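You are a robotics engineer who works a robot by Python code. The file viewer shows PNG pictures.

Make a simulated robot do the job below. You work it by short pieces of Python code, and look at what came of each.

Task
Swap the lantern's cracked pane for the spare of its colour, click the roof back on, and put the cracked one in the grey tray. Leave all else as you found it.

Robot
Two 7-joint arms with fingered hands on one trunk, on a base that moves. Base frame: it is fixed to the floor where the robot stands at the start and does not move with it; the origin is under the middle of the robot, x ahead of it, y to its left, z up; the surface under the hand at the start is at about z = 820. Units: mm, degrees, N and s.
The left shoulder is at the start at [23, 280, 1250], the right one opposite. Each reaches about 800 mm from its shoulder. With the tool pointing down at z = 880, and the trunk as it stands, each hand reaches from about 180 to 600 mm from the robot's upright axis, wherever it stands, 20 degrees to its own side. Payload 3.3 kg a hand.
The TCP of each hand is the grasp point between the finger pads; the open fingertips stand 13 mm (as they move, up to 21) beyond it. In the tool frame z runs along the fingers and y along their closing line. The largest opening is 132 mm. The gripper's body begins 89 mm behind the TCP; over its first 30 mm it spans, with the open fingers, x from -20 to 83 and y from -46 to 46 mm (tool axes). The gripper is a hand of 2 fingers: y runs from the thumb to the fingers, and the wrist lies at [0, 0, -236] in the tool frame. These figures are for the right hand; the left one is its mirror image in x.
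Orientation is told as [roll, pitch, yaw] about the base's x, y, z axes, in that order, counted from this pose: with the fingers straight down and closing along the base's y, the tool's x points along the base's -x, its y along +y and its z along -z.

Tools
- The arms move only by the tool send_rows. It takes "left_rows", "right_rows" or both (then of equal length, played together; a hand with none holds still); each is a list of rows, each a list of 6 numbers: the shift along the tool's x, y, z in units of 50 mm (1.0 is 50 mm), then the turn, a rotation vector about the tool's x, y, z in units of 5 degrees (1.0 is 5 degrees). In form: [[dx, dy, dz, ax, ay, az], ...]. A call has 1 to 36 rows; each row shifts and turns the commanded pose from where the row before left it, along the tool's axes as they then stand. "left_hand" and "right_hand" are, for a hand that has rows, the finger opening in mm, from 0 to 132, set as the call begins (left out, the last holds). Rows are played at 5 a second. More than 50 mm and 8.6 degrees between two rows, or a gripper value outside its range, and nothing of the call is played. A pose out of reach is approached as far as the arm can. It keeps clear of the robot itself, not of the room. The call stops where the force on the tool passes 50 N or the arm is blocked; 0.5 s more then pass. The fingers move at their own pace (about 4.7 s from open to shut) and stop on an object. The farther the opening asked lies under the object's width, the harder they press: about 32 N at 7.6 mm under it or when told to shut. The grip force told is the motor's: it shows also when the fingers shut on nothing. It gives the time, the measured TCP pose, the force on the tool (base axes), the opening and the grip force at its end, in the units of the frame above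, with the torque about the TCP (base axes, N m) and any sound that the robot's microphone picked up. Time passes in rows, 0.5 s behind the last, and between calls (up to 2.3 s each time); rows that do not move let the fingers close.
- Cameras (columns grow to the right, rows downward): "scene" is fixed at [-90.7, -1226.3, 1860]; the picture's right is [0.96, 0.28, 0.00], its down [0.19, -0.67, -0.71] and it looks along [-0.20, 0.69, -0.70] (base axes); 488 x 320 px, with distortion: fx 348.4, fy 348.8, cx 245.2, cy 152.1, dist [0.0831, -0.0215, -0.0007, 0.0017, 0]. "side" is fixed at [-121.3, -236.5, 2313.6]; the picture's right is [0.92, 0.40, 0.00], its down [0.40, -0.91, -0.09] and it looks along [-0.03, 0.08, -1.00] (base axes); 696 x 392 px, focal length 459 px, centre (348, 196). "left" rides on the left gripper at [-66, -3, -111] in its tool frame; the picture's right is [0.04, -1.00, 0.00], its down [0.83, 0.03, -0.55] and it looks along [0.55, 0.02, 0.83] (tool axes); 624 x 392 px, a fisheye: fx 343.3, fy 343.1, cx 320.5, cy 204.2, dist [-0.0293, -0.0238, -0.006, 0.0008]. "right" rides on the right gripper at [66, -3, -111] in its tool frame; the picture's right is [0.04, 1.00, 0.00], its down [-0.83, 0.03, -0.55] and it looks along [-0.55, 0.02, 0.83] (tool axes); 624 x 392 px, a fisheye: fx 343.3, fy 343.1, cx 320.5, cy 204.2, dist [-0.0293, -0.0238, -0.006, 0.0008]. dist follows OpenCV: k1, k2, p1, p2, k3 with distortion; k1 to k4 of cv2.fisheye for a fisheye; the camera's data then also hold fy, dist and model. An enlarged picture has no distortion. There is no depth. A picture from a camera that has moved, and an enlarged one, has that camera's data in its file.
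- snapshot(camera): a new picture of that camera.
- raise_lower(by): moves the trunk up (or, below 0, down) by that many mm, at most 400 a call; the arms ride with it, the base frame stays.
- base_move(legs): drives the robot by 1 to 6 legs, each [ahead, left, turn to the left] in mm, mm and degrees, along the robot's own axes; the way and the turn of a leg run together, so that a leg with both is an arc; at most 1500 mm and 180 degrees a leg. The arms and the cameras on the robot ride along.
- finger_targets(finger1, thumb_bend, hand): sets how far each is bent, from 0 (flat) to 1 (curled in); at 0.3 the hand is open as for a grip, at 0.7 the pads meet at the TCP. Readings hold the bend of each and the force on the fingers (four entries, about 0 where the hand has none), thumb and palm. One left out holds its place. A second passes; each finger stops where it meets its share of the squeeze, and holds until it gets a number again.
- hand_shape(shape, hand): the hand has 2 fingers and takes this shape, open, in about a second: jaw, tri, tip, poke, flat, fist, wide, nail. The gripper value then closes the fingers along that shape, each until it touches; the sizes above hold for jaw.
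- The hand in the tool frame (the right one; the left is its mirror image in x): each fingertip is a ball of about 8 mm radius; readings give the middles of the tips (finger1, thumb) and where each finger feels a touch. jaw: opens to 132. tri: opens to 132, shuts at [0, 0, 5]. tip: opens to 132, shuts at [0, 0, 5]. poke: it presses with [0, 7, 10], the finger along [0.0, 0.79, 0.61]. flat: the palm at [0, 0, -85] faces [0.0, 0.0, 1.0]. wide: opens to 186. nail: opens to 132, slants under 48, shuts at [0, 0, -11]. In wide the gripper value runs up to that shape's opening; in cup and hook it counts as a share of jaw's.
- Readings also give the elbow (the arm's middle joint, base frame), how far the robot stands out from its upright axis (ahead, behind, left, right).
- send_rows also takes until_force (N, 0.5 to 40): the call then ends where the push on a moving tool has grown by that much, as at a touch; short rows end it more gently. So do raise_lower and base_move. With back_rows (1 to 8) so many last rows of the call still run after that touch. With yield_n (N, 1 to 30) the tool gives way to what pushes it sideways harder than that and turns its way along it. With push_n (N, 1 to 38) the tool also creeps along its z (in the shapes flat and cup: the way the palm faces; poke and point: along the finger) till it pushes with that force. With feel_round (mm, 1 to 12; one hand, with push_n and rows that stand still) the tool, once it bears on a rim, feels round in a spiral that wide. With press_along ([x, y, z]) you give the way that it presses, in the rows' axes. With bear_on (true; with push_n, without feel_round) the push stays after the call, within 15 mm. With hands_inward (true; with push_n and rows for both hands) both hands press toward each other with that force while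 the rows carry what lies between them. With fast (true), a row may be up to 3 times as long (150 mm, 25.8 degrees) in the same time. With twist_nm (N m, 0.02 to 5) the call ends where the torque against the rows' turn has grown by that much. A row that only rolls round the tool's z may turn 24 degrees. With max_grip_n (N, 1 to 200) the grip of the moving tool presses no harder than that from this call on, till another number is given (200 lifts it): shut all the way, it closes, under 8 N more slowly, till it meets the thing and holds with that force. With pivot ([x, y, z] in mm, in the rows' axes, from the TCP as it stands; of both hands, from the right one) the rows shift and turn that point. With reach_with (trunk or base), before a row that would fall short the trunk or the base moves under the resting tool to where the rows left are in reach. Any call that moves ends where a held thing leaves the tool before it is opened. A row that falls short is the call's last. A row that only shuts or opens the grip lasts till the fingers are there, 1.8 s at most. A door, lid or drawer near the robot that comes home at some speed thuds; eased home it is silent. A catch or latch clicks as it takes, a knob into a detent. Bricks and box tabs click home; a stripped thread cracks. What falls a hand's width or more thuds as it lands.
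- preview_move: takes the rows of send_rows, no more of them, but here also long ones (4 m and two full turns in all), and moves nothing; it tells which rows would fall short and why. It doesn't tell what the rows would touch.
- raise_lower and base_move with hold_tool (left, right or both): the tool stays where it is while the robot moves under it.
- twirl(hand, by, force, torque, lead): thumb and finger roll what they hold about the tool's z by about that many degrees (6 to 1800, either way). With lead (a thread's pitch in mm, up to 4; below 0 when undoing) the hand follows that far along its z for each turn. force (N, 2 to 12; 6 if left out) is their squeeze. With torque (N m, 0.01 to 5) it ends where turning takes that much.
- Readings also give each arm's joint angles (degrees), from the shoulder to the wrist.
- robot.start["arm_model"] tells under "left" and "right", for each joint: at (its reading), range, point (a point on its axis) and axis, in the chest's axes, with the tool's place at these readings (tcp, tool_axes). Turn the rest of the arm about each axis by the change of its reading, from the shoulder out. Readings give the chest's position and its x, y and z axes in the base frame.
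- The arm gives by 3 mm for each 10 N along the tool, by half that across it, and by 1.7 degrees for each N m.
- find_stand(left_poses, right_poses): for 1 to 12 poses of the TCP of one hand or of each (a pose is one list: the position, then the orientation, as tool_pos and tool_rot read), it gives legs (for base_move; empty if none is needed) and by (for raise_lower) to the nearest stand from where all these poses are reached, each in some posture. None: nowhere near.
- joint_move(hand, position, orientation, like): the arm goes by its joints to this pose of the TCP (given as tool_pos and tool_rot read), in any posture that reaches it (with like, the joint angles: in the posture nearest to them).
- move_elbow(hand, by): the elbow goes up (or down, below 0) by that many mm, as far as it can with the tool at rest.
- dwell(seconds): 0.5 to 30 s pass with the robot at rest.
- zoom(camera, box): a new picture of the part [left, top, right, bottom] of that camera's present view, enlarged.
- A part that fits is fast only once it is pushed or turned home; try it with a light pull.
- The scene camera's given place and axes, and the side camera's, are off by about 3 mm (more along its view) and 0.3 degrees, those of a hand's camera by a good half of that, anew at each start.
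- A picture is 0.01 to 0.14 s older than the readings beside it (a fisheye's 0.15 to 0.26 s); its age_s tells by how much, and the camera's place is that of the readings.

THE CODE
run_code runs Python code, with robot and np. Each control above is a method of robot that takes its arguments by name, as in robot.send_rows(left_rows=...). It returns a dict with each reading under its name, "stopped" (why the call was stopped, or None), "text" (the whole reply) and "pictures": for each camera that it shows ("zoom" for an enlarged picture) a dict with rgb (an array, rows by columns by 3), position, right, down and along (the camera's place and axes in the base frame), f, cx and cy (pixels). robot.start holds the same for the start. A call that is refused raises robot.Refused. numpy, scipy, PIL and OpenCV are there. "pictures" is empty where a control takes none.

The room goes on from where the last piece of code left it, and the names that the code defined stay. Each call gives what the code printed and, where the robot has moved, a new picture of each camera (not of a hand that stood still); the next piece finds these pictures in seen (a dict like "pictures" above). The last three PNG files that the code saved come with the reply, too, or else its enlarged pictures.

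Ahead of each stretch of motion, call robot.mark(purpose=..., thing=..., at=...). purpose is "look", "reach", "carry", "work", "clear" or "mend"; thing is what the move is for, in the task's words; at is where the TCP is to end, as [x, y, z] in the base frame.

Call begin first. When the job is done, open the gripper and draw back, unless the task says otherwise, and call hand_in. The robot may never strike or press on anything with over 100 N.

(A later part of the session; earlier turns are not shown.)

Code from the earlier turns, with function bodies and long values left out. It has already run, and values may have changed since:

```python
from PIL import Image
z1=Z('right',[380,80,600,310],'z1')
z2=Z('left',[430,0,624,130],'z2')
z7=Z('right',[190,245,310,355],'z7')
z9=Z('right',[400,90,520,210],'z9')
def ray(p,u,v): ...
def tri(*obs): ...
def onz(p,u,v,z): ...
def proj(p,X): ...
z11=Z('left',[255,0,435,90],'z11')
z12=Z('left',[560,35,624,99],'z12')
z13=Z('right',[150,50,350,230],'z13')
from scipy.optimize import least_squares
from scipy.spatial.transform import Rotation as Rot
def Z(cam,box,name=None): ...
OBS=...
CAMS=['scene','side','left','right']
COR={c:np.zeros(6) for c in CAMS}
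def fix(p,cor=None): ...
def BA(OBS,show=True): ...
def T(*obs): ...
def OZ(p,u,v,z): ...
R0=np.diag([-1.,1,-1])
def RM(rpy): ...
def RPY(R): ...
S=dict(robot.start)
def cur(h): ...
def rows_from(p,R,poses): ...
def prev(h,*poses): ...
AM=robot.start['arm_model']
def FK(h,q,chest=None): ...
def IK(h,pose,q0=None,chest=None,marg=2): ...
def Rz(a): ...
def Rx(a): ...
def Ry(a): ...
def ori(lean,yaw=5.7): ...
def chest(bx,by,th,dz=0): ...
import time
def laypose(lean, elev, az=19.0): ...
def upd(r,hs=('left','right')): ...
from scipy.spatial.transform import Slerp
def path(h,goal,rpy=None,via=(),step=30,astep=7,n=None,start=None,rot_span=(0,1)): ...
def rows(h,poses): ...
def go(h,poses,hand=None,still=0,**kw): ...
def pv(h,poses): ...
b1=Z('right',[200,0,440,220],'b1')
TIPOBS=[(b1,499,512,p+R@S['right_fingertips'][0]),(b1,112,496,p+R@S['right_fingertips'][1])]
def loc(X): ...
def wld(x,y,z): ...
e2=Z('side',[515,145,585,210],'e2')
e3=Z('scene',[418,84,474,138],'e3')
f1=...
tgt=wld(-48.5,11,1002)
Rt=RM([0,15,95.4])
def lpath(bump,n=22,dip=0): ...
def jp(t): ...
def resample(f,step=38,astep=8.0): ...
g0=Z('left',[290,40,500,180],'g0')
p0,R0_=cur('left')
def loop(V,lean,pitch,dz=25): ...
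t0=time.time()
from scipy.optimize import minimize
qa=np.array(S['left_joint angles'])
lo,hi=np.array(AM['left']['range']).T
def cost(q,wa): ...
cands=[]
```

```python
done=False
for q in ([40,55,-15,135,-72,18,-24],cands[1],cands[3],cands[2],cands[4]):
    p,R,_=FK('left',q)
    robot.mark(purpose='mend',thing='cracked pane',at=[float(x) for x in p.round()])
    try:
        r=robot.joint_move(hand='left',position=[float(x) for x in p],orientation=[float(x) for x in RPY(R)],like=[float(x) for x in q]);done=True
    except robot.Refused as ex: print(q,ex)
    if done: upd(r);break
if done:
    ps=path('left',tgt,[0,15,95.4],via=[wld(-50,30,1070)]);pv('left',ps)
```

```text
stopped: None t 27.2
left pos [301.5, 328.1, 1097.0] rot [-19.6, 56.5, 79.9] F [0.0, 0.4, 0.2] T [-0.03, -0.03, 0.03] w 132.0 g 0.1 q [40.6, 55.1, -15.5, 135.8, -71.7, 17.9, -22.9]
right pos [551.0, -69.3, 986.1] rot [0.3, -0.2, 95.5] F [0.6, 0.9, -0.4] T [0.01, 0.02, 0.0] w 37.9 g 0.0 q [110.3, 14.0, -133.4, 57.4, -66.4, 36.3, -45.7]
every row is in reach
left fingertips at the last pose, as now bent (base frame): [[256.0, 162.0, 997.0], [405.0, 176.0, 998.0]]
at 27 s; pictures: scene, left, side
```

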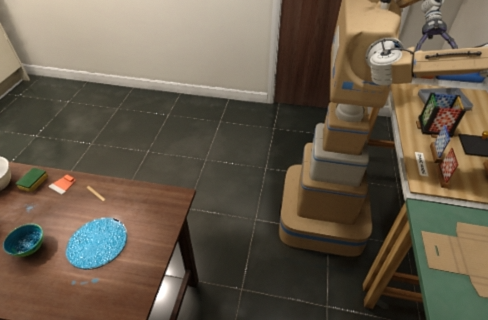

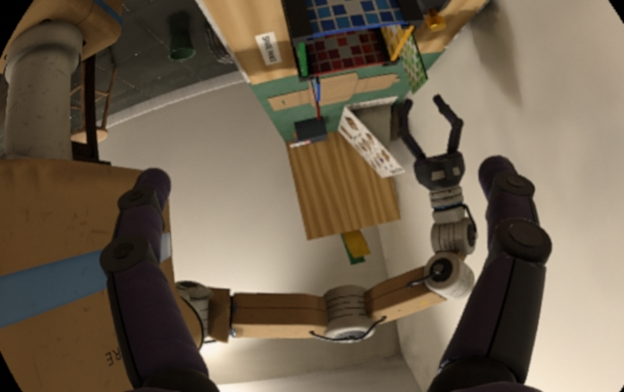

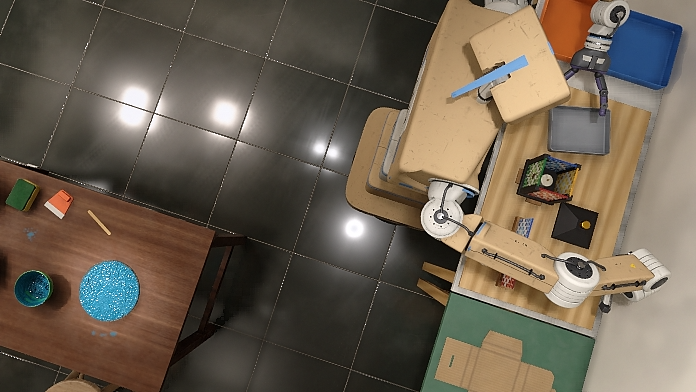

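```python
def layR(lean,elev,az=19.): return Rz(az)@Ry(-(90-elev))@Rx(-lean)@Rz(90)@R0
for lean in (15,25,35):
    o=[0,lean,95.4]
    chain=[list(wld(-48.5,15,1002))+o,list(wld(-48.5,0,960))+o,list(wld(-48.5,0,1100))+o,[380,360,1080]+list(RPY(layR(lean,90))),[400,360,980]+list(RPY(layR(lean,55))),[420,366,895]+list(RPY(layR(lean,32)))]
    print(lean,prev('left',*chain))
    q0=S['left_joint angles']
    for c in chain:
        q0,e=IK('left',np.array(c),q0);print('  ',q0,e)
```

```text
15 left hand would fall short: row 6 (row 6: joint 3, 5 at its end (1 is at the shoulder); short by 19.0 mm and 6.0 degrees; another posture of the arm reaches the last pose; with reach_with the robot looks for a place from which the rows are in reach)
left fingertips at the last pose, as now bent (base frame): [[388.0, 353.0, 830.0], [462.0, 379.0, 957.0]]
   [ 94.   2. -82. 100. -82.   3.   8.] 0.0
   [ 90.  -1. -87.  95. -78.  -2.   5.] 0.0
   [111.  -1. -80.  94. -82.  19.  10.] 0.0
   [110.  33. -88. 106. -82.  20.  -0.] 0.0
   [  98.   25. -103.  133.  -82.  -40.   26.] 0.0
   [  70.   22. -111.  117.  -76.  -90.   12.] 0.0
25 every row is in reach
left fingertips at the last pose, as now bent (base frame): [[388.0, 352.0, 831.0], [462.0, 378.0, 957.0]]
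   [ 84.  10. -73. 107. -82.  -4.   4.] 0.0
   [ 79.   8. -77. 103. -78. -10.  -0.] 0.0
   [101.   7. -71. 103. -82.  11.  10.] 0.0
   [ 99.  42. -74. 111. -82.  15.  -3.] 0.0
   [ 79.  42. -84. 135. -73. -45.  -3.] 0.0
   [  86.    2. -145.  118.  -82.  -89.   57.] 4.5
35 every row is in reach
left fingertips at the last pose, as now bent (base frame): [[388.0, 351.0, 831.0], [462.0, 377.0, 957.0]]
   [ 71.  16. -62. 112. -82.  -9.  -3.] 0.0
   [ 66.  15. -66. 107. -77. -15. -10.] 0.0
   [ 89.  13. -62. 110. -82.   4.   8.] 0.0
   [ 84.  47. -57. 114. -82.  13.  -8.] 0.0
   [ 55.  54. -62. 134. -54. -39. -36.] 0.0
   [  20.   49.  -70.  119.   23.  -35. -120.] 0.0
at 27 s; pictures: scene, side
```

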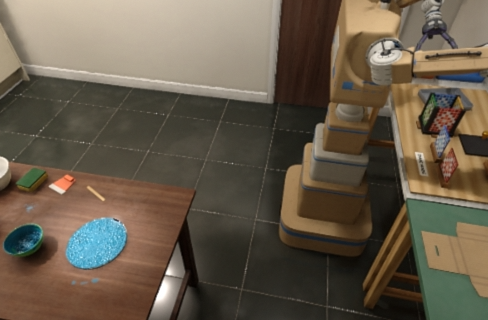

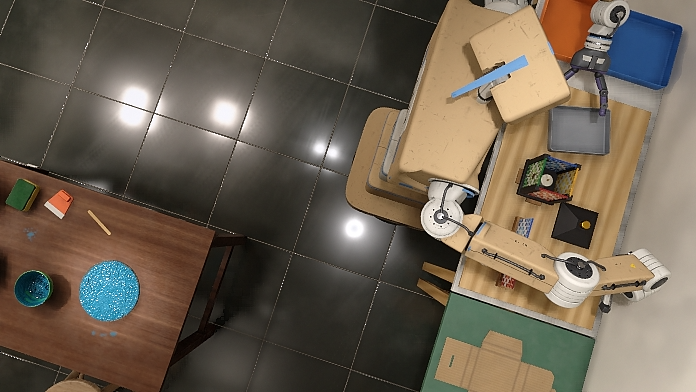

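```python
LEAN=30
ps=path('left',wld(-48.5,20,1000),[0,LEAN,95.4],via=[wld(-50,55,1065)],n=14)
if pv('left',ps):
    robot.mark(purpose='reach',thing='cracked pane',at=[330,160,958])
    r=go('left',ps,hand=28)
    g1=Z('left',[220,50,420,250],'g1')
    g2=Z('scene',[410,60,480,138],'g2')
    p,R=cur('left');print(loc(p))
    for t in S['left_fingertips']: print(t,loc(p+R@t),proj(g1,p+R@t))
```

```text
every row is in reach
left fingertips at the last pose, as now bent (base frame): [[256.0, 170.0, 996.0], [404.0, 184.0, 996.0]]
stopped: None t 30.3
left pos [329.7, 178.7, 999.0] rot [0.0, 30.0, 95.3] F [0.1, 0.4, -1.1] T [-0.03, -0.03, 0.0] w 27.7 g 0.0 q [87.2, 16.8, -80.4, 112.9, -69.3, -2.6, 4.4]
left joints allow a turn about the tool's z of: [180.0, -170.0]
[-47.32  19.04 999.  ]
[-0.7, 21.9, 4.1] [-69.22  17.63 995.1 ] [149.14 426.63]
[0.6, -23.6, 5.1] [-23.72  15.93 994.88] [477.47 419.99]
at 30 s; pictures: scene, left, side, g1.png, g2.png
```

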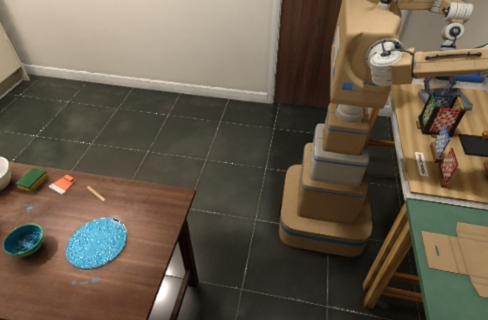

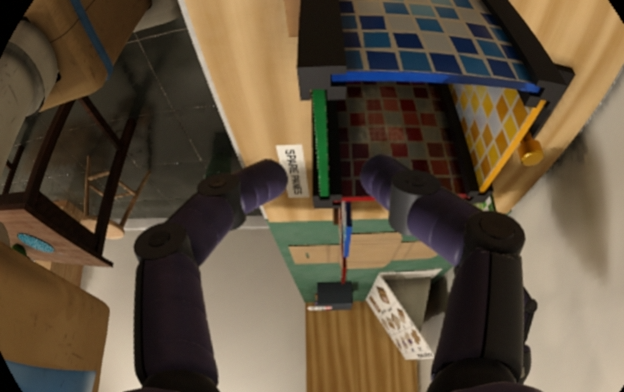

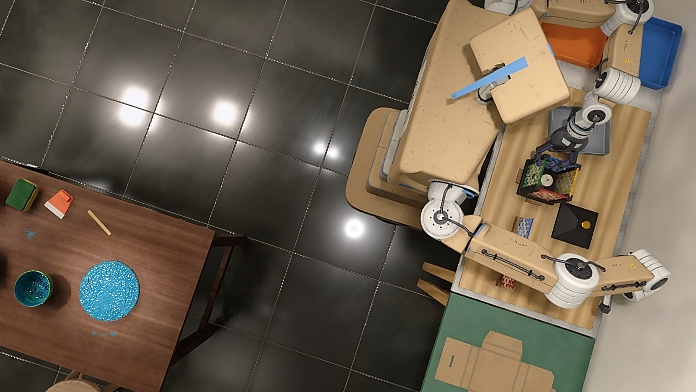

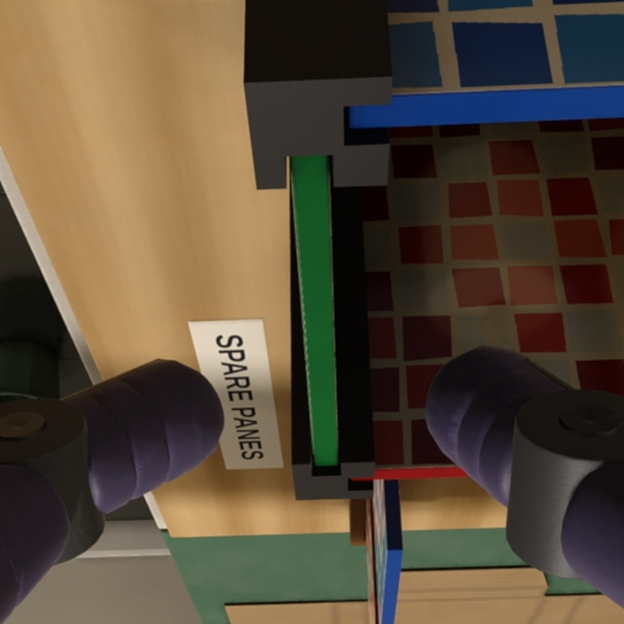

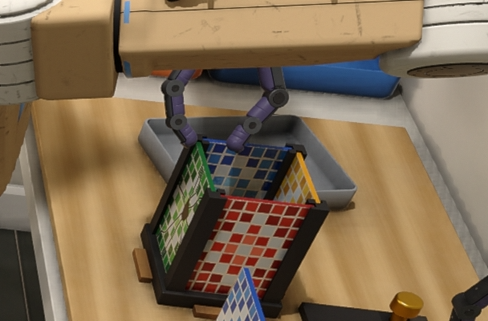

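```python
p,R=cur('left')
TIPOBS+=[(g1,166,417,p+R@[0,21.9,4.8]),(g1,484,405,p+R@[0,-22.6,4.8])]
pf,Rf=np.array([551.7,-70.6,985.8]),RM([0.3,-0.2,95.5])
TIPOBS+=[(f1,464,436,pf+Rf@[0,27,4.8]),(f1,153,425,pf+Rf@[0,-27.6,4.8])]
OLD=[id(x) for x in (z1,z2,z7,z9,z11,z12,z13)]
OBS['p-+']=[(g1,245,83),(g0,50,242),(e2,320,51),(e3,159,51)]
OBS['p--']=[(g1,296,499),(g0,71,486),(e3,185,142)]
OBS['p++']=[(g0,558,223),(e2,539,119),(e3,321,66)]
OBS['L1']+=[(g1,226,469),(g0,11,488)];OBS['L2']+=[(g1,283,467),(g0,55,487)];OBS['L3']+=[(g1,189,321)];OBS['L4']+=[(g1,262,319),(g0,43,372)]
OBS['g-'].append((f1,311,141));OBS['g+'].append((f1,296,545))
OBS['r+-'].append((b1,67,93));OBS['r--'].append((b1,559,117));OBS['knob'].append((b1,303,439))
ODO=np.zeros(3)
def fix(p,cor=None,odo=None):
    c=(cor or COR)[p['cam']];odo=ODO if odo is None else odo
    R=np.array([p['right'],p['down'],p['along']]).T
    q=dict(p);q['position']=np.array(p['position'])+R@c[:3]
    R2=R@Rot.from_rotvec(np.radians(c[3:])).as_matrix()
    if id(p) in OLD:
        Q=Rz(odo[2]);q['position']=Q@q['position']+[odo[0],odo[1],0];R2=Q@R2
    q['right'],q['down'],q['along']=R2.T
    return q
def BA(OBS,show=True):
    global ODO
    names=list(OBS)
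    X0=np.concatenate([tri(*OBS[n])[0] for n in names])
    loc_d={}
    def rr(p,u,v,cor,odo,cache):
        if (id(p),u,v) not in loc_d:
            loc_d[(id(p),u,v)]=np.array([p['right'],p['down'],p['along']])@ray(p,u,v)[1]
        if id(p) not in cache: cache[id(p)]=fix(p,cor,odo)
        q=cache[id(p)]
        return q['position'],np.array([q['right'],q['down'],q['along']]).T@loc_d[(id(p),u,v)]
    def res(x):
        cor={c:x[6*i:6*i+6] for i,c in enumerate(CAMS)};odo=x[24:27];cache={}
        r=list(odo/[3,3,.4])
        for c in CAMS:
            s=np.array([2.5,2.5,5,.25,.25,.25])*(1 if c in('scene','side') else .55)
            r+=list(cor[c]/s)
        for j,n in enumerate(names):
            X=x[27+3*j:30+3*j]
            for p,u,v in OBS[n]:
                o,d=rr(p,u,v,cor,odo,cache)
                r+=list(np.cross(d,X-o)/(1.0 if p['cam'] in('scene','side') else .3+.0015*np.linalg.norm(X-o)))
        for p,u,v,X in TIPOBS:
            o,d=rr(p,u,v,cor,odo,cache);r+=list(np.cross(d,X-o)/.3)
        return np.array(r)
    s=least_squares(res,np.concatenate([np.zeros(27),X0]),loss='soft_l1',x_scale='jac',max_nfev=40)
    for i,c in enumerate(CAMS): COR[c]=s.x[6*i:6*i+6]
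    ODO=s.x[24:27]
    print(COR,ODO)
    if show:
        for n in names: print(n,T(*OBS[n]),loc(T(*OBS[n])[0]))
BA(OBS)
zt=T(*OBS['p-+'])[0][2]
for q in [(285,155),(333,154),(286,188),(334,187),(312,476),(341,475),(245,83),(296,499)]: print(q,loc(OZ(g1,*q,zt)))
```

```text
{'scene': array([-0.03, -0.59, -0.78,  0.04, -0.04, -0.23]), 'side': array([-0.11,  1.69,  2.84, -0.11,  0.08,  0.15]), 'left': array([-1.64,  1.76, -0.72, -0.03, -0.13, -0.  ]), 'right': array([-1.25,  0.24,  0.94,  0.03,  0.38, -0.04])} [ 1.67 -0.31 -0.05]
L1 (array([ 304.3, -153.6,  835.3]), [0.6, 0.8, 0.2, 1.9, 0.8, 2.7, 2.3]) [-103.88 -309.4   835.3 ]
L2 (array([ 334. , -150.8,  835.3]), [0.6, 0.6, 0.3, 1.8, 0.8, 2.7, 2.0]) [ -74.05 -309.4   835.3 ]
L3 (array([292.6, -24.4, 834.2]), [0.3, 0.6, 1.1, 0.7, 1.3]) [-103.37 -179.67  834.2 ]
L4 (array([321.8, -21.8, 835.2]), [0.3, 1.0, 0.6, 0.3, 1.8, 1.1]) [ -74.05 -179.83  835.2 ]
knob (array([ 379.3,  163.4, 1044.9]), [1.2, 0.9, 0.7, 1.2, 0.5, 0.6]) [   0.62   -0.86 1044.9 ]
r-+ (array([314.1, 218.1, 978.3]), [0.1, 1.0, 0.9, 0.4, 0.3]) [-59.14  59.73 978.3 ]
r++ (array([433.5, 230.2, 979.1]), [0.1, 0.8, 0.8]) [ 60.87  60.54 979.1 ]
r+- (array([445.3, 109.1, 978.4]), [0.6, 0.3, 0.8, 0.5, 0.5, 0.7]) [ 61.22 -61.13 978.4 ]
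g- (array([ 556.6, -113.6,  954. ]), [0.2, 0.3, 0.2]) [ 151.07 -293.32  954.  ]
g+ (array([547.4, -26.2, 955.6]), [0.4, 0.7, 0.9]) [ 150.13 -205.44  955.6 ]
b- (array([370.9, -61.5, 954.7]), [0.1, 0.5, 0.2, 0.3]) [ -28.91 -223.97  954.7 ]
red+ (array([ 375. , -103.1,  954.4]), [0.2, 0.6, 0.8, 0.6]) [ -28.74 -265.77  954.4 ]
tray-+ (array([322.4, 408.1, 864.4]), [0.3, 0.7, 0.5]) [-33.   248.11 864.4 ]
tray-- (array([366.9, 271.9, 865.4]), [0.7, 0.7]) [ -1.51 108.32 865.4 ]
b+ (array([362.1,  25.2, 955.4]), [0.4, 0.3, 0.1, 0.3]) [ -29.51 -136.83  955.4 ]
r-- (array([323.5,  97. , 979.5]), [1.2, 1.3, 1.7, 0.5]) [-61.18 -61.72 979.5 ]
cleat- (array([309.7, 132.1, 840. ]), [0.4, 0.4]) [-71.62 -25.47 840.  ]
cleat+ (array([304.4, 182.4, 841.6]), [0.2, 0.2]) [-72.16  25.1  841.6 ]
p-+ (array([319.1, 214.1, 975.1]), [0.3, 1.2, 0.4, 1.2]) [-54.54  55.28 975.1 ]
p-- (array([329. , 104.3, 975.1]), [1.2, 1.2, 0.1]) [-55.02 -54.97 975.1 ]
p++ (array([429. , 225. , 976.1]), [0.5, 0.4, 0.7]) [ 55.9   55.79 976.1 ]
(285, 155) [-50.52  44.65 975.1 ]
(333, 154) [-44.61  44.5  975.1 ]
(286, 188) [-50.75  39.05 975.1 ]
(334, 187) [-44.64  38.87 975.1 ]
(312, 476) [-50.57 -41.93 975.1 ]
(341, 475) [-44.64 -41.88 975.1 ]
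(245, 83) [-54.31  55.56 975.1 ]
(296, 499) [-54.38 -52.52 975.1 ]
at 30 s; pictures: none, as the robot has not moved
```

```python
ps=path('left',wld(-47.8,2.5,960),[0,LEAN,95.4],n=5)
r=go('left',ps,hand=20)
print(loc(cur('left')[0]))
g3=Z('left',[220,80,420,280],'g3')
r=upd(robot.send_rows(left_rows=[[0]*6]*4,left_hand=0,max_grip_n=25),['left'])
print(loc(cur('left')[0]),S['left_fingertips'])
g4=Z('left',[220,80,420,280],'g4')
```

```text
stopped: None t 32.0
left pos [331.6, 161.7, 960.6] rot [-0.1, 30.0, 95.3] F [0.9, 0.5, -0.1] T [-0.01, 0.01, -0.01] w 19.0 g 0.1 q [82.5, 13.8, -83.9, 108.9, -66.3, -7.9, 0.4]
left joints allow a turn about the tool's z of: [180.0, -170.0]
[-47.03   1.93 960.6 ]
stopped: None t 33.8
left pos [331.7, 161.8, 960.6] rot [0.0, 30.0, 95.3] F [-0.2, -0.6, 1.4] T [-0.03, 0.03, 0.0] w 0.9 g 24.8 q [82.5, 13.9, -83.9, 108.9, -66.3, -7.8, 0.3]
left_mean force: [0.12, -0.14, -0.04] | left_touch: [[-0.6, 2.3, 5.5], [0.3, -1.9, 3.9]] | right_mean force: [-0.03, 0.21, 0.12] | left joints allow a turn about the tool's z of: [180.0, -170.0]
[-46.92   2.02 960.6 ] [[-0.5, 6.9, 5.3], [0.5, -7.7, 3.5]]
at 34 s; pictures: scene, left, side, g3.png, g4.png
```

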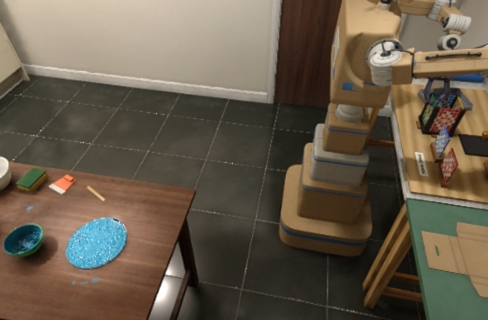

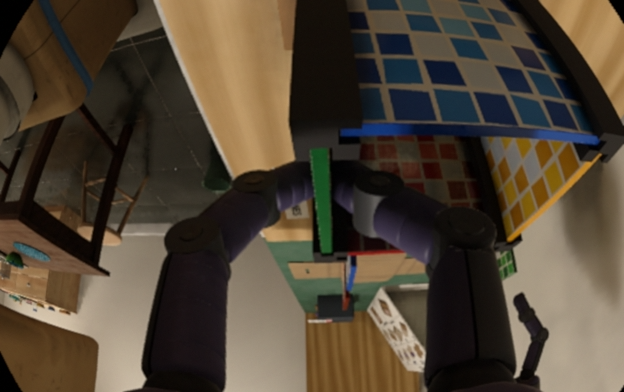

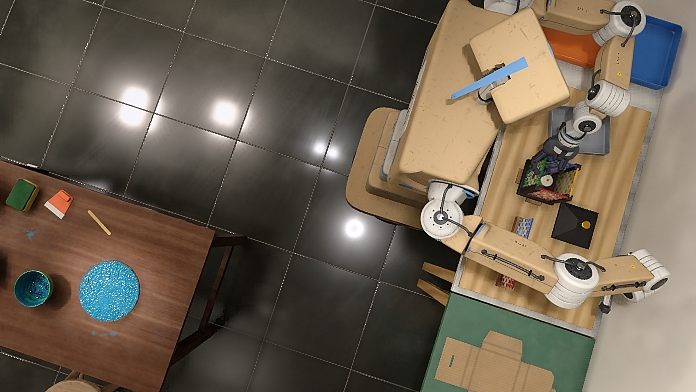

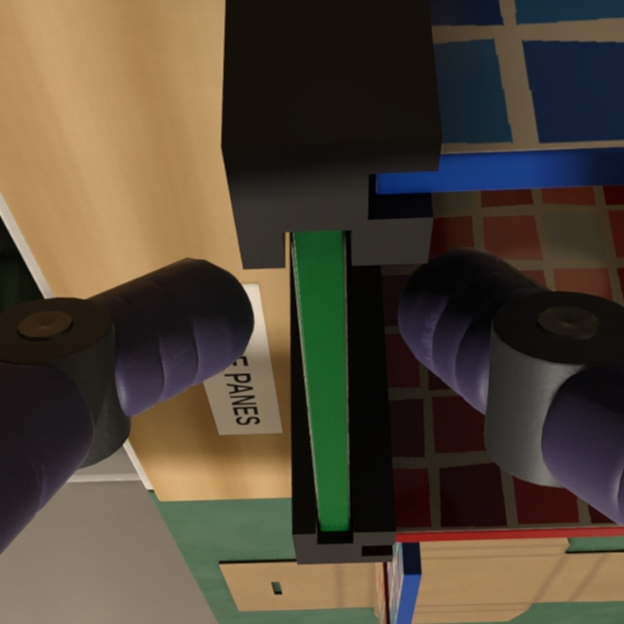

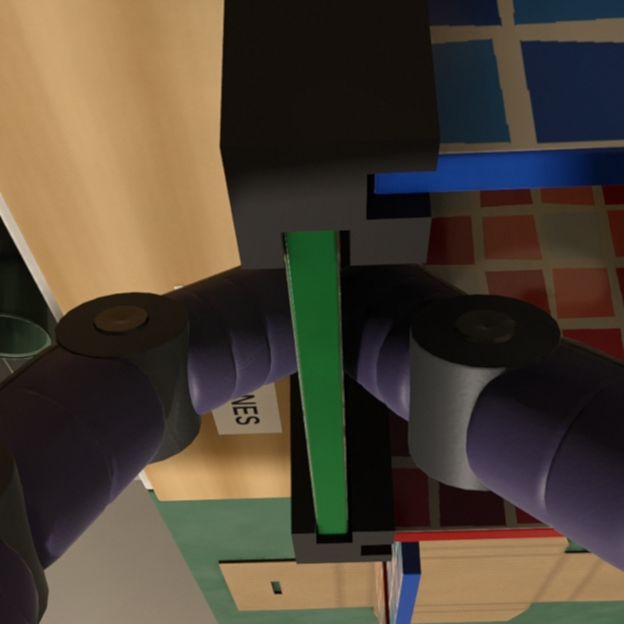

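```python
GL=cur('left')
robot.mark(purpose='work',thing='cracked pane',at=[331,162,1098])
ps=path('left',GL[0]+[-.3,0,138],n=11)
if pv('left',ps):
    r=go('left',ps)
    g5=Z('left',[220,0,420,280],'g5')
    g6=Z('scene',[410,55,485,140],'g6')
    g7=Z('right',[370,240,560,392],'g7')
```

```text
every row is in reach
left fingertips at the last pose, as now bent (base frame): [[323.0, 160.0, 1095.0], [338.0, 161.0, 1096.0]]
stopped: None t 37.0
left pos [328.2, 161.4, 1101.7] rot [-0.1, 30.0, 95.3] F [-0.7, 0.0, -0.9] T [0.04, 0.03, 0.01] w 1.0 g 24.9 q [104.5, 14.0, -78.0, 110.7, -69.1, 12.2, 13.9]
left_touch: [[0.1, 2.9, 5.0], [-0.1, -1.7, 3.8]] | left joints allow a turn about the tool's z of: [190.0, -160.0]
at 37 s; pictures: scene, left, side, g5.png, g6.png, g7.png
```

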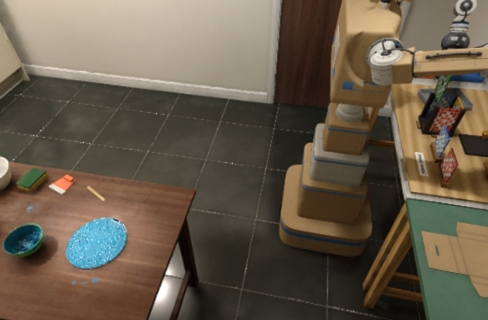

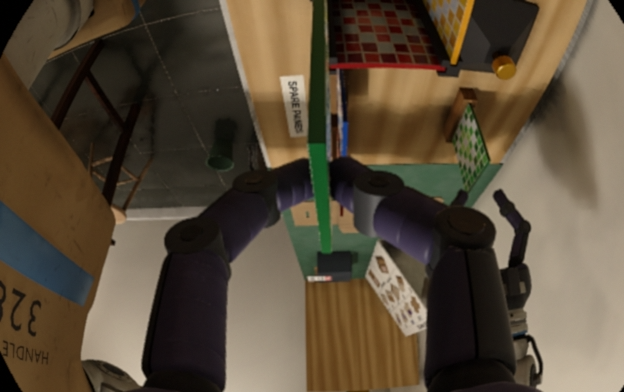

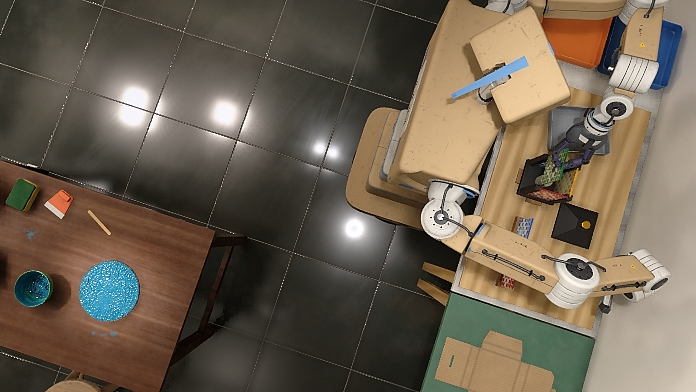

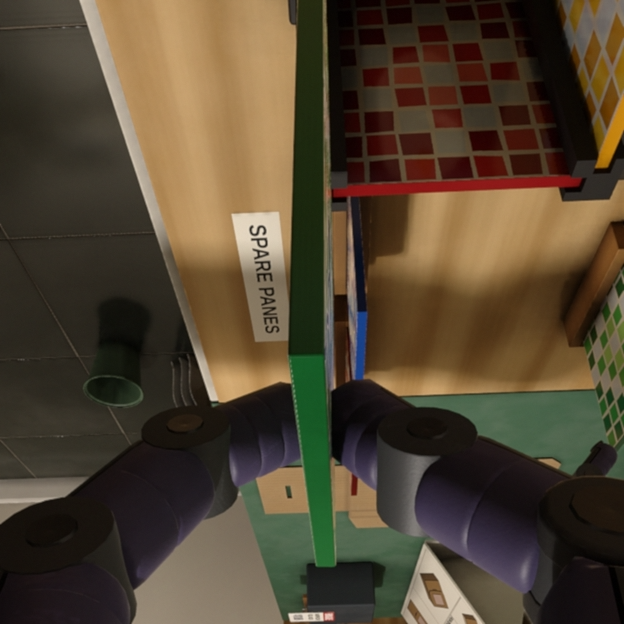

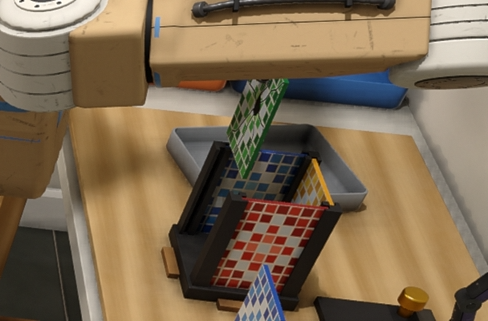

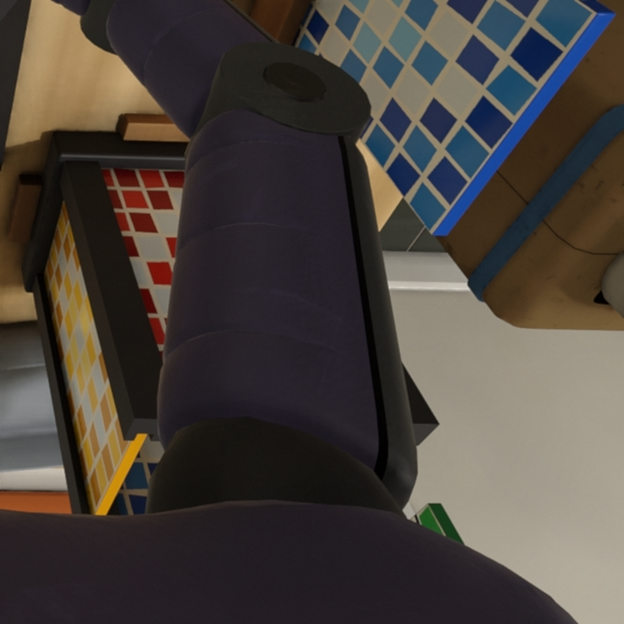

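```python
print('bottom corner?',[loc(OZ(g6,245,176,z)) for z in (990,995,1000)])
a=OZ(f1,311,141,956);b=OZ(f1,296,545,956);print(a,b,np.linalg.norm(a-b));SP=(a+b)/2
pl=path('left',wld(5,188,988),[0,LEAN,95.4],via=[wld(-25,110,1115),wld(0,185,1090)],n=10)
print([loc(q[0]).round() for q in pl])
pr=path('right',[SP[0],SP[1],944],[0,0,95.5],n=10)
t=robot.preview_move(left_rows=rows('left',pl),right_rows=rows('right',pr))['text'];print(t)
if t.startswith('every'):
    robot.mark(purpose='reach',thing='green spare pane',at=[float(SP[0]),float(SP[1]),944])
    r=upd(robot.send_rows(left_rows=rows('left',pl),right_rows=rows('right',pr),right_hand=20))
    h1=Z('right',[220,20,420,300],'h1')
    h2=Z('left',[200,120,380,330],'h2')
```

```text
bottom corner? [array([-41.82, -30.1 , 990.  ]), array([-45.04, -37.63, 995.  ]), array([ -48.16,  -45.17, 1000.  ])]
[ 556.6 -113.8  956. ] [547.7 -25.4 956. ] 88.8468907728346
[array([ -48.,   14., 1103.]), array([ -42.,   38., 1105.]), array([ -34.,   68., 1104.]), array([ -26.,   98., 1101.]), array([ -17.,  126., 1092.]), array([  -9.,  152., 1076.]), array([  -3.,  171., 1053.]), array([   2.,  183., 1025.]), array([   4.,  187., 1000.]), array([  5., 188., 988.])]
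every row is in reach
left fingertips at the last pose, as now bent (base frame): [[360.0, 350.0, 981.0], [375.0, 352.0, 982.0]]
right fingertips at the last pose, as now bent (base frame): [[524.0, -71.0, 938.0], [578.0, -66.0, 940.0]]
stopped: None t 39.6
left pos [368.4, 354.3, 984.1] rot [0.0, 29.7, 95.6] F [0.3, -0.1, -1.7] T [-0.02, 0.01, 0.02] w 1.0 g 25.2 q [89.9, 46.2, -87.2, 110.5, -64.9, 12.5, -23.0]
right pos [551.1, -66.9, 943.8] rot [0.3, -0.2, 95.5] F [-0.1, -0.2, 0.1] T [-0.01, -0.04, -0.02] w 20.4 g 0.0 q [103.4, 14.8, -128.2, 55.0, -67.0, 29.7, -47.2]
left_touch: [[0.6, 1.4, 5.1], [-0.1, -1.9, 4.9]] | left joints allow a turn about the tool's z of: [150.0, -200.0] | right joints allow a turn about the tool's z of: [230.0, -140.0]
at 40 s; pictures: scene, right, left, side, h1.png, h2.png
```

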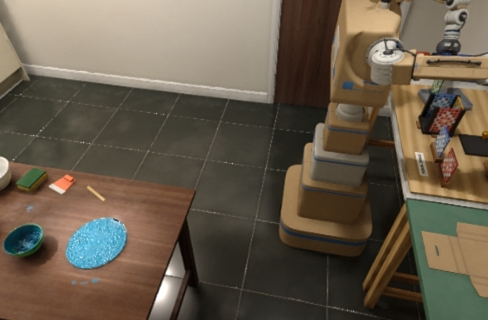

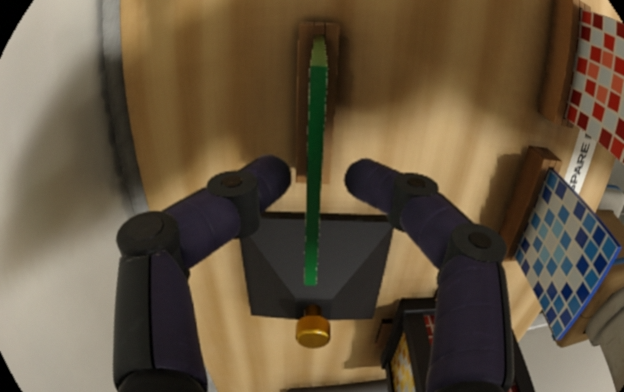

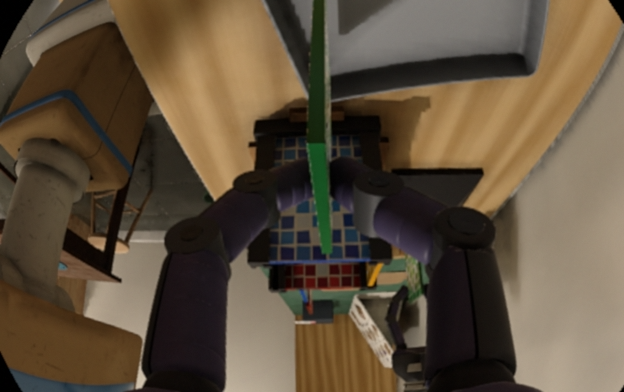

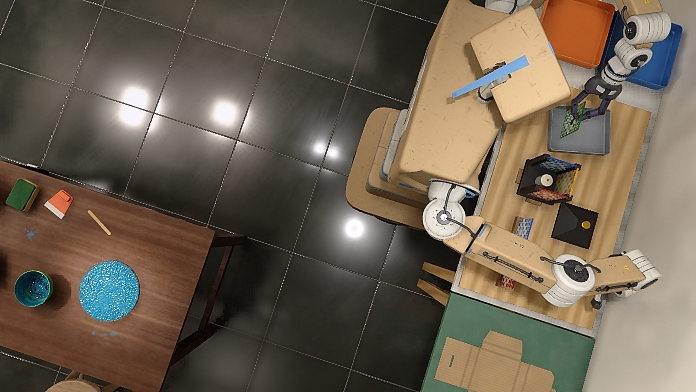

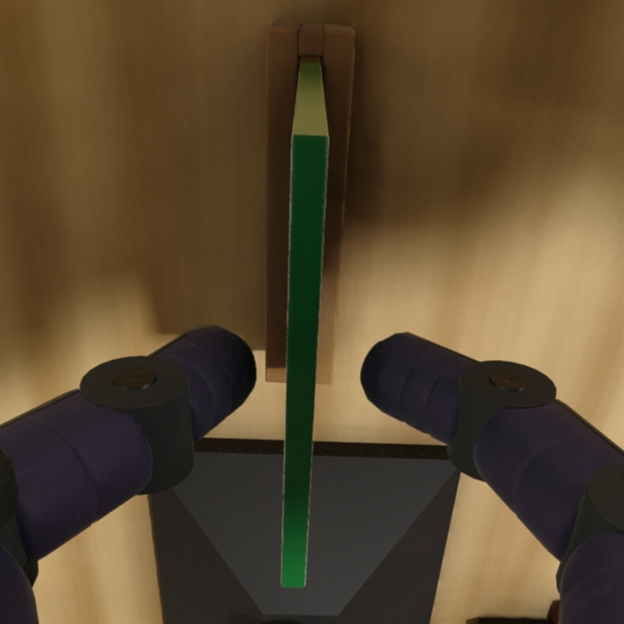

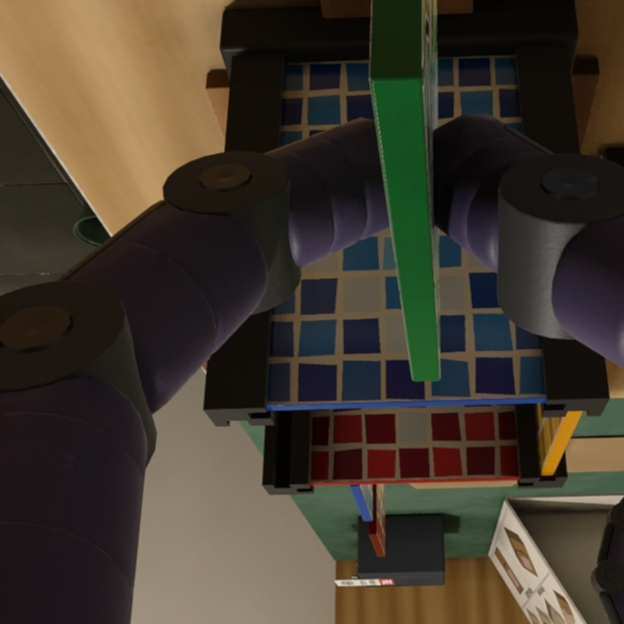

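```python
r=go('right',path('right',[SP[0],SP[1],944],[0,0,95.5],n=1),hand=0,still=4,max_grip_n=30)
GR=cur('right')
h3=Z('right',[220,20,420,300],'h3')
print(S['right_fingertips'])
```

```text
stopped: None t 41.0
right pos [550.8, -70.0, 943.7] rot [-0.2, 0.2, 95.6] F [-0.2, -0.6, -0.2] T [-0.04, 0.03, 0.01] w 0.2 g 29.6 q [103.6, 15.4, -127.9, 56.1, -66.9, 28.5, -46.9]
left_mean force: [-0.3, 0.11, -1.61] | left_touch: [[-0.2, 1.5, 5.2], [0.0, -1.8, 3.6]] | right_mean force: [0.11, -0.08, 0.18] | right_touch: [[-0.3, 1.3, 4.2], [0.0, -3.1, 4.5]] | right joints allow a turn about the tool's z of: [230.0, -140.0]
[[-0.1, 6.8, 4.1], [-0.7, -8.0, 4.0]]
at 41 s; pictures: scene, right, side, h3.png
```

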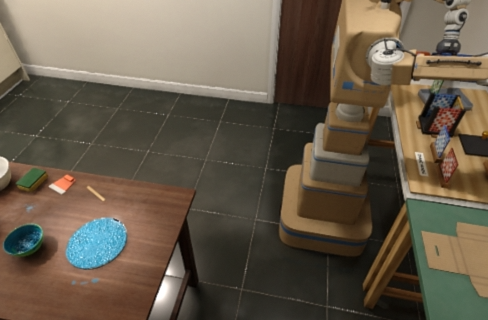

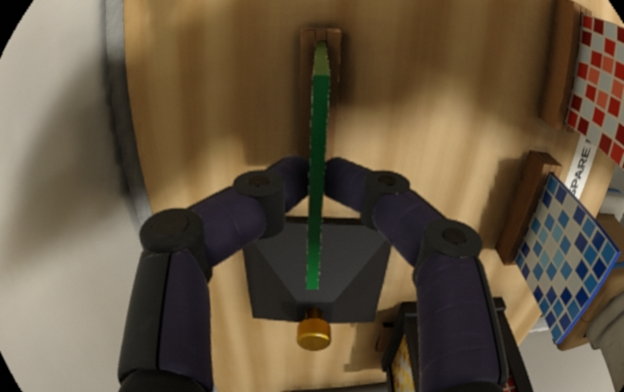

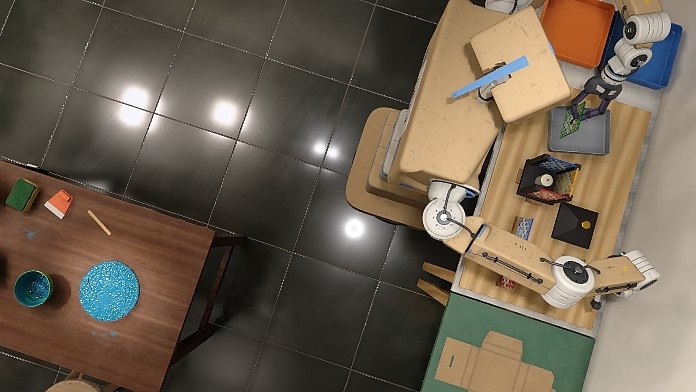

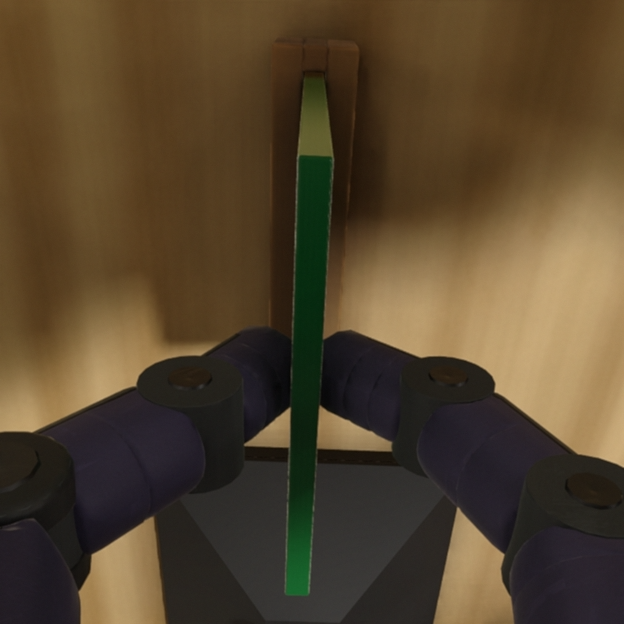

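```python
p=GR[0]
up=[(p+[0,0,d],GR[1]) for d in (6,18,36)]
ps=up+path('right',wld(-47.8,0,1095),[0,0,95.5],via=[p+[0,0,150],[450,20,1135],wld(-40,-10,1125)],start=up[-1],step=36)[1:]
print([q[0].round() for q in ps])
if pv('right',ps+[(wld(-47.8,0,960),ps[-1][1])]):
    robot.mark(purpose='carry',thing='green spare pane',at=[331,160,961])
    r=go('right',ps)
    print(loc(cur('right')[0]))
    i1=Z('right',[250,10,390,200],'i1')
    i2=Z('left',[225,230,335,340],'i2')
    i3=Z('side',[515,145,585,210],'i3')
```

```text
[array([551., -70., 950.]), array([551., -70., 962.]), array([551., -70., 980.]), array([ 546.,  -66., 1017.]), array([ 535.,  -56., 1045.]), array([ 519.,  -40., 1067.]), array([ 501.,  -22., 1084.]), array([ 480.,   -1., 1097.]), array([ 459.,   20., 1106.]), array([ 438.,   42., 1112.]), array([ 416.,   65., 1116.]), array([ 395.,   88., 1117.]), array([ 374.,  112., 1116.]), array([ 353.,  135., 1111.]), array([ 337.,  153., 1103.]), array([ 331.,  160., 1095.])]
every row is in reach
right fingertips at the last pose, as now bent (base frame): [[325.0, 158.0, 955.0], [339.0, 160.0, 956.0]]
stopped: None t 44.8
right pos [329.0, 163.1, 1096.2] rot [-0.4, 0.2, 95.6] F [-0.1, -0.3, -1.8] T [0.0, 0.0, -0.01] w 0.2 g 30.0 q [132.0, -3.4, -104.3, 98.7, -66.1, 37.5, 15.6]
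left_touch: [[-0.7, 2.3, 4.9], [-0.2, -2.2, 3.7]] | right_touch: [[0.2, 2.1, 4.8], [0.2, -2.4, 3.5]] | right joints allow a turn about the tool's z of: [160.0, -210.0]
[ -49.48    3.57 1096.2 ]
at 45 s; pictures: scene, right, side, i1.png, i2.png, i3.png
```

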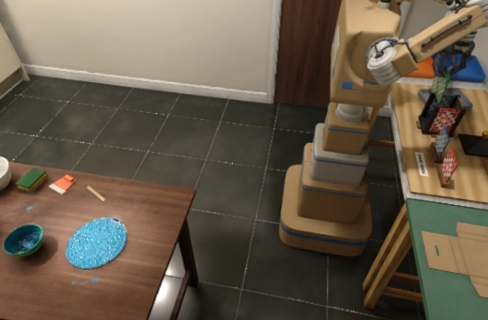

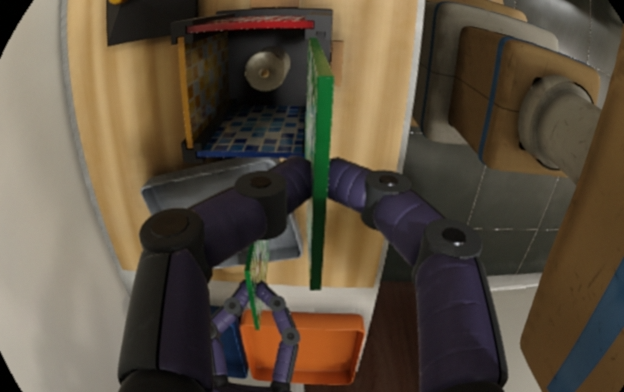

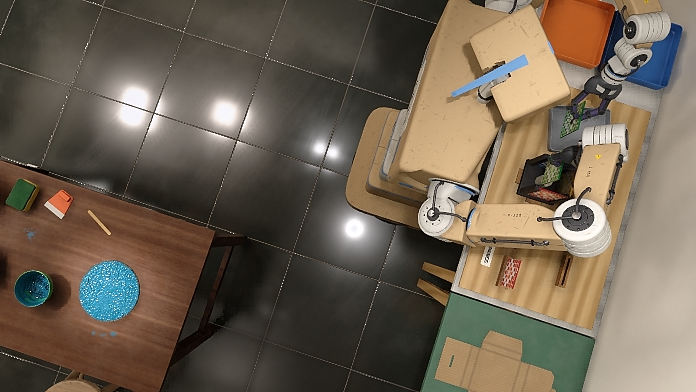

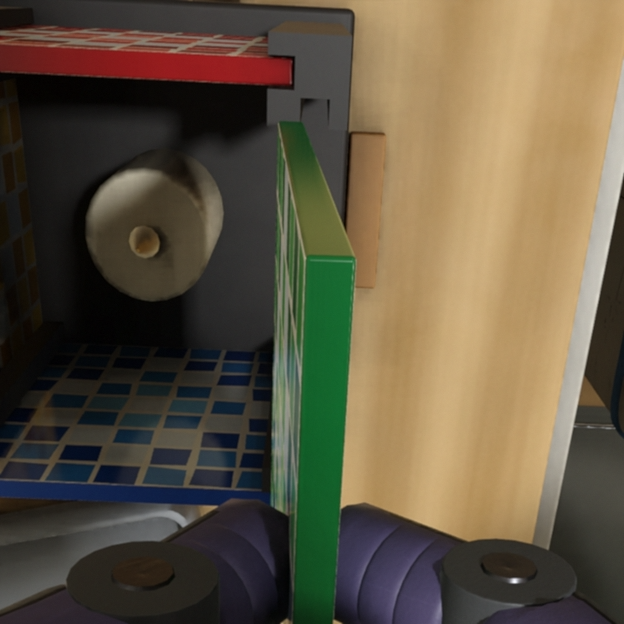

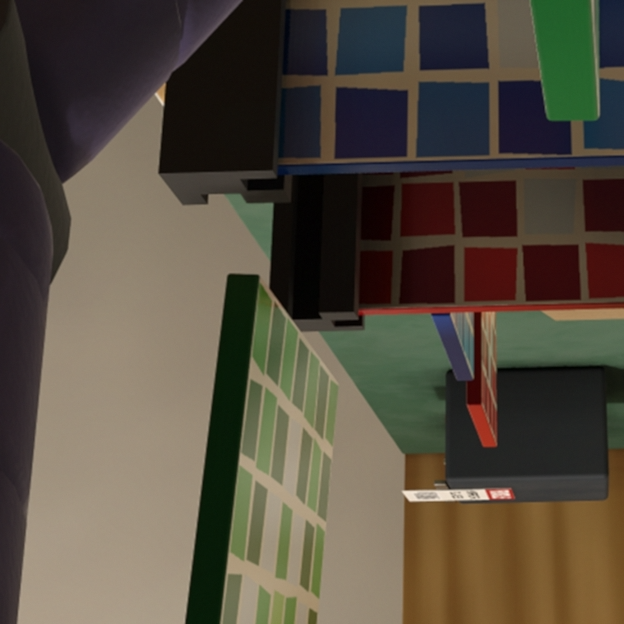

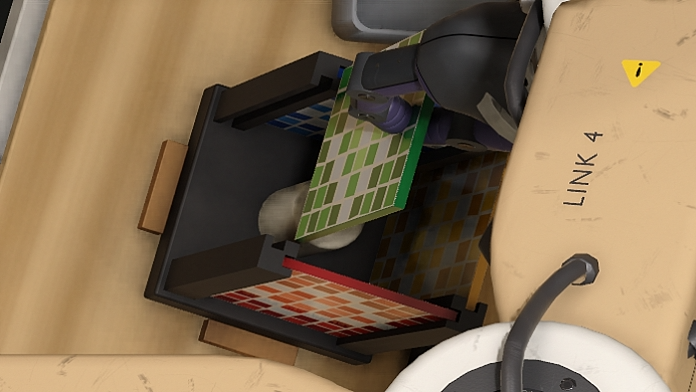

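```python
def ZB(cam,box,name,g=0.55):
    p=Z(cam,box)
    Image.fromarray((255*(p['rgb']/255.)**g).astype(np.uint8)).save(name+'.png');return p
j1=ZB('right',[285,12,355,88],'j1')
j2=ZB('right',[280,240,350,310],'j2')
j3=ZB('left',[240,245,305,310],'j3')
```

```text
at 45 s; pictures: j1.png, j2.png, j3.png
```

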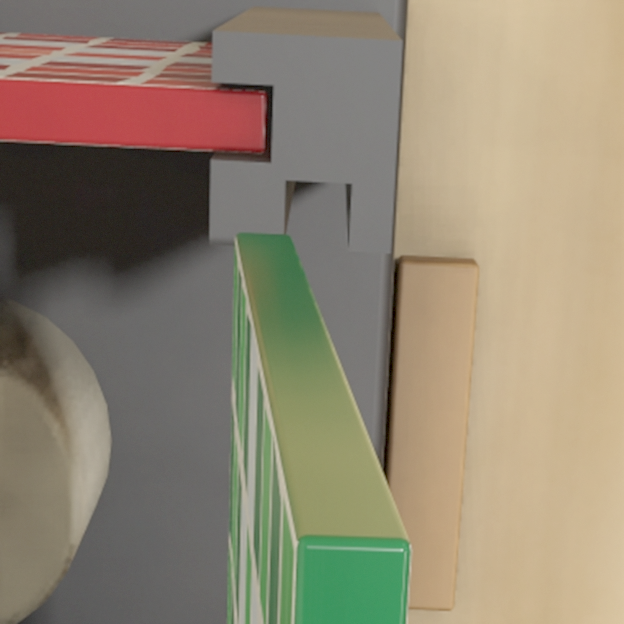

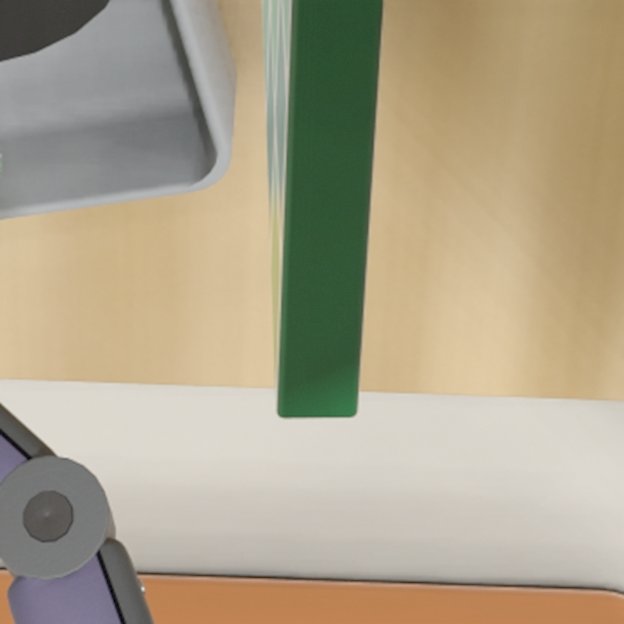

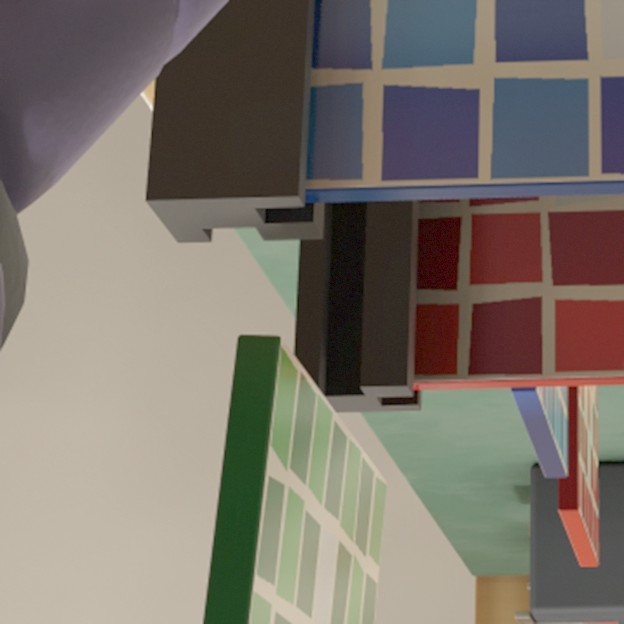

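```python
j4=ZB('left',[190,250,332,392],'j4')
j5=ZB('scene',[410,70,465,125],'j5')
j6=ZB('right',[165,5,345,175],'j6')
```

```text
at 45 s; pictures: j4.png, j5.png, j6.png
```

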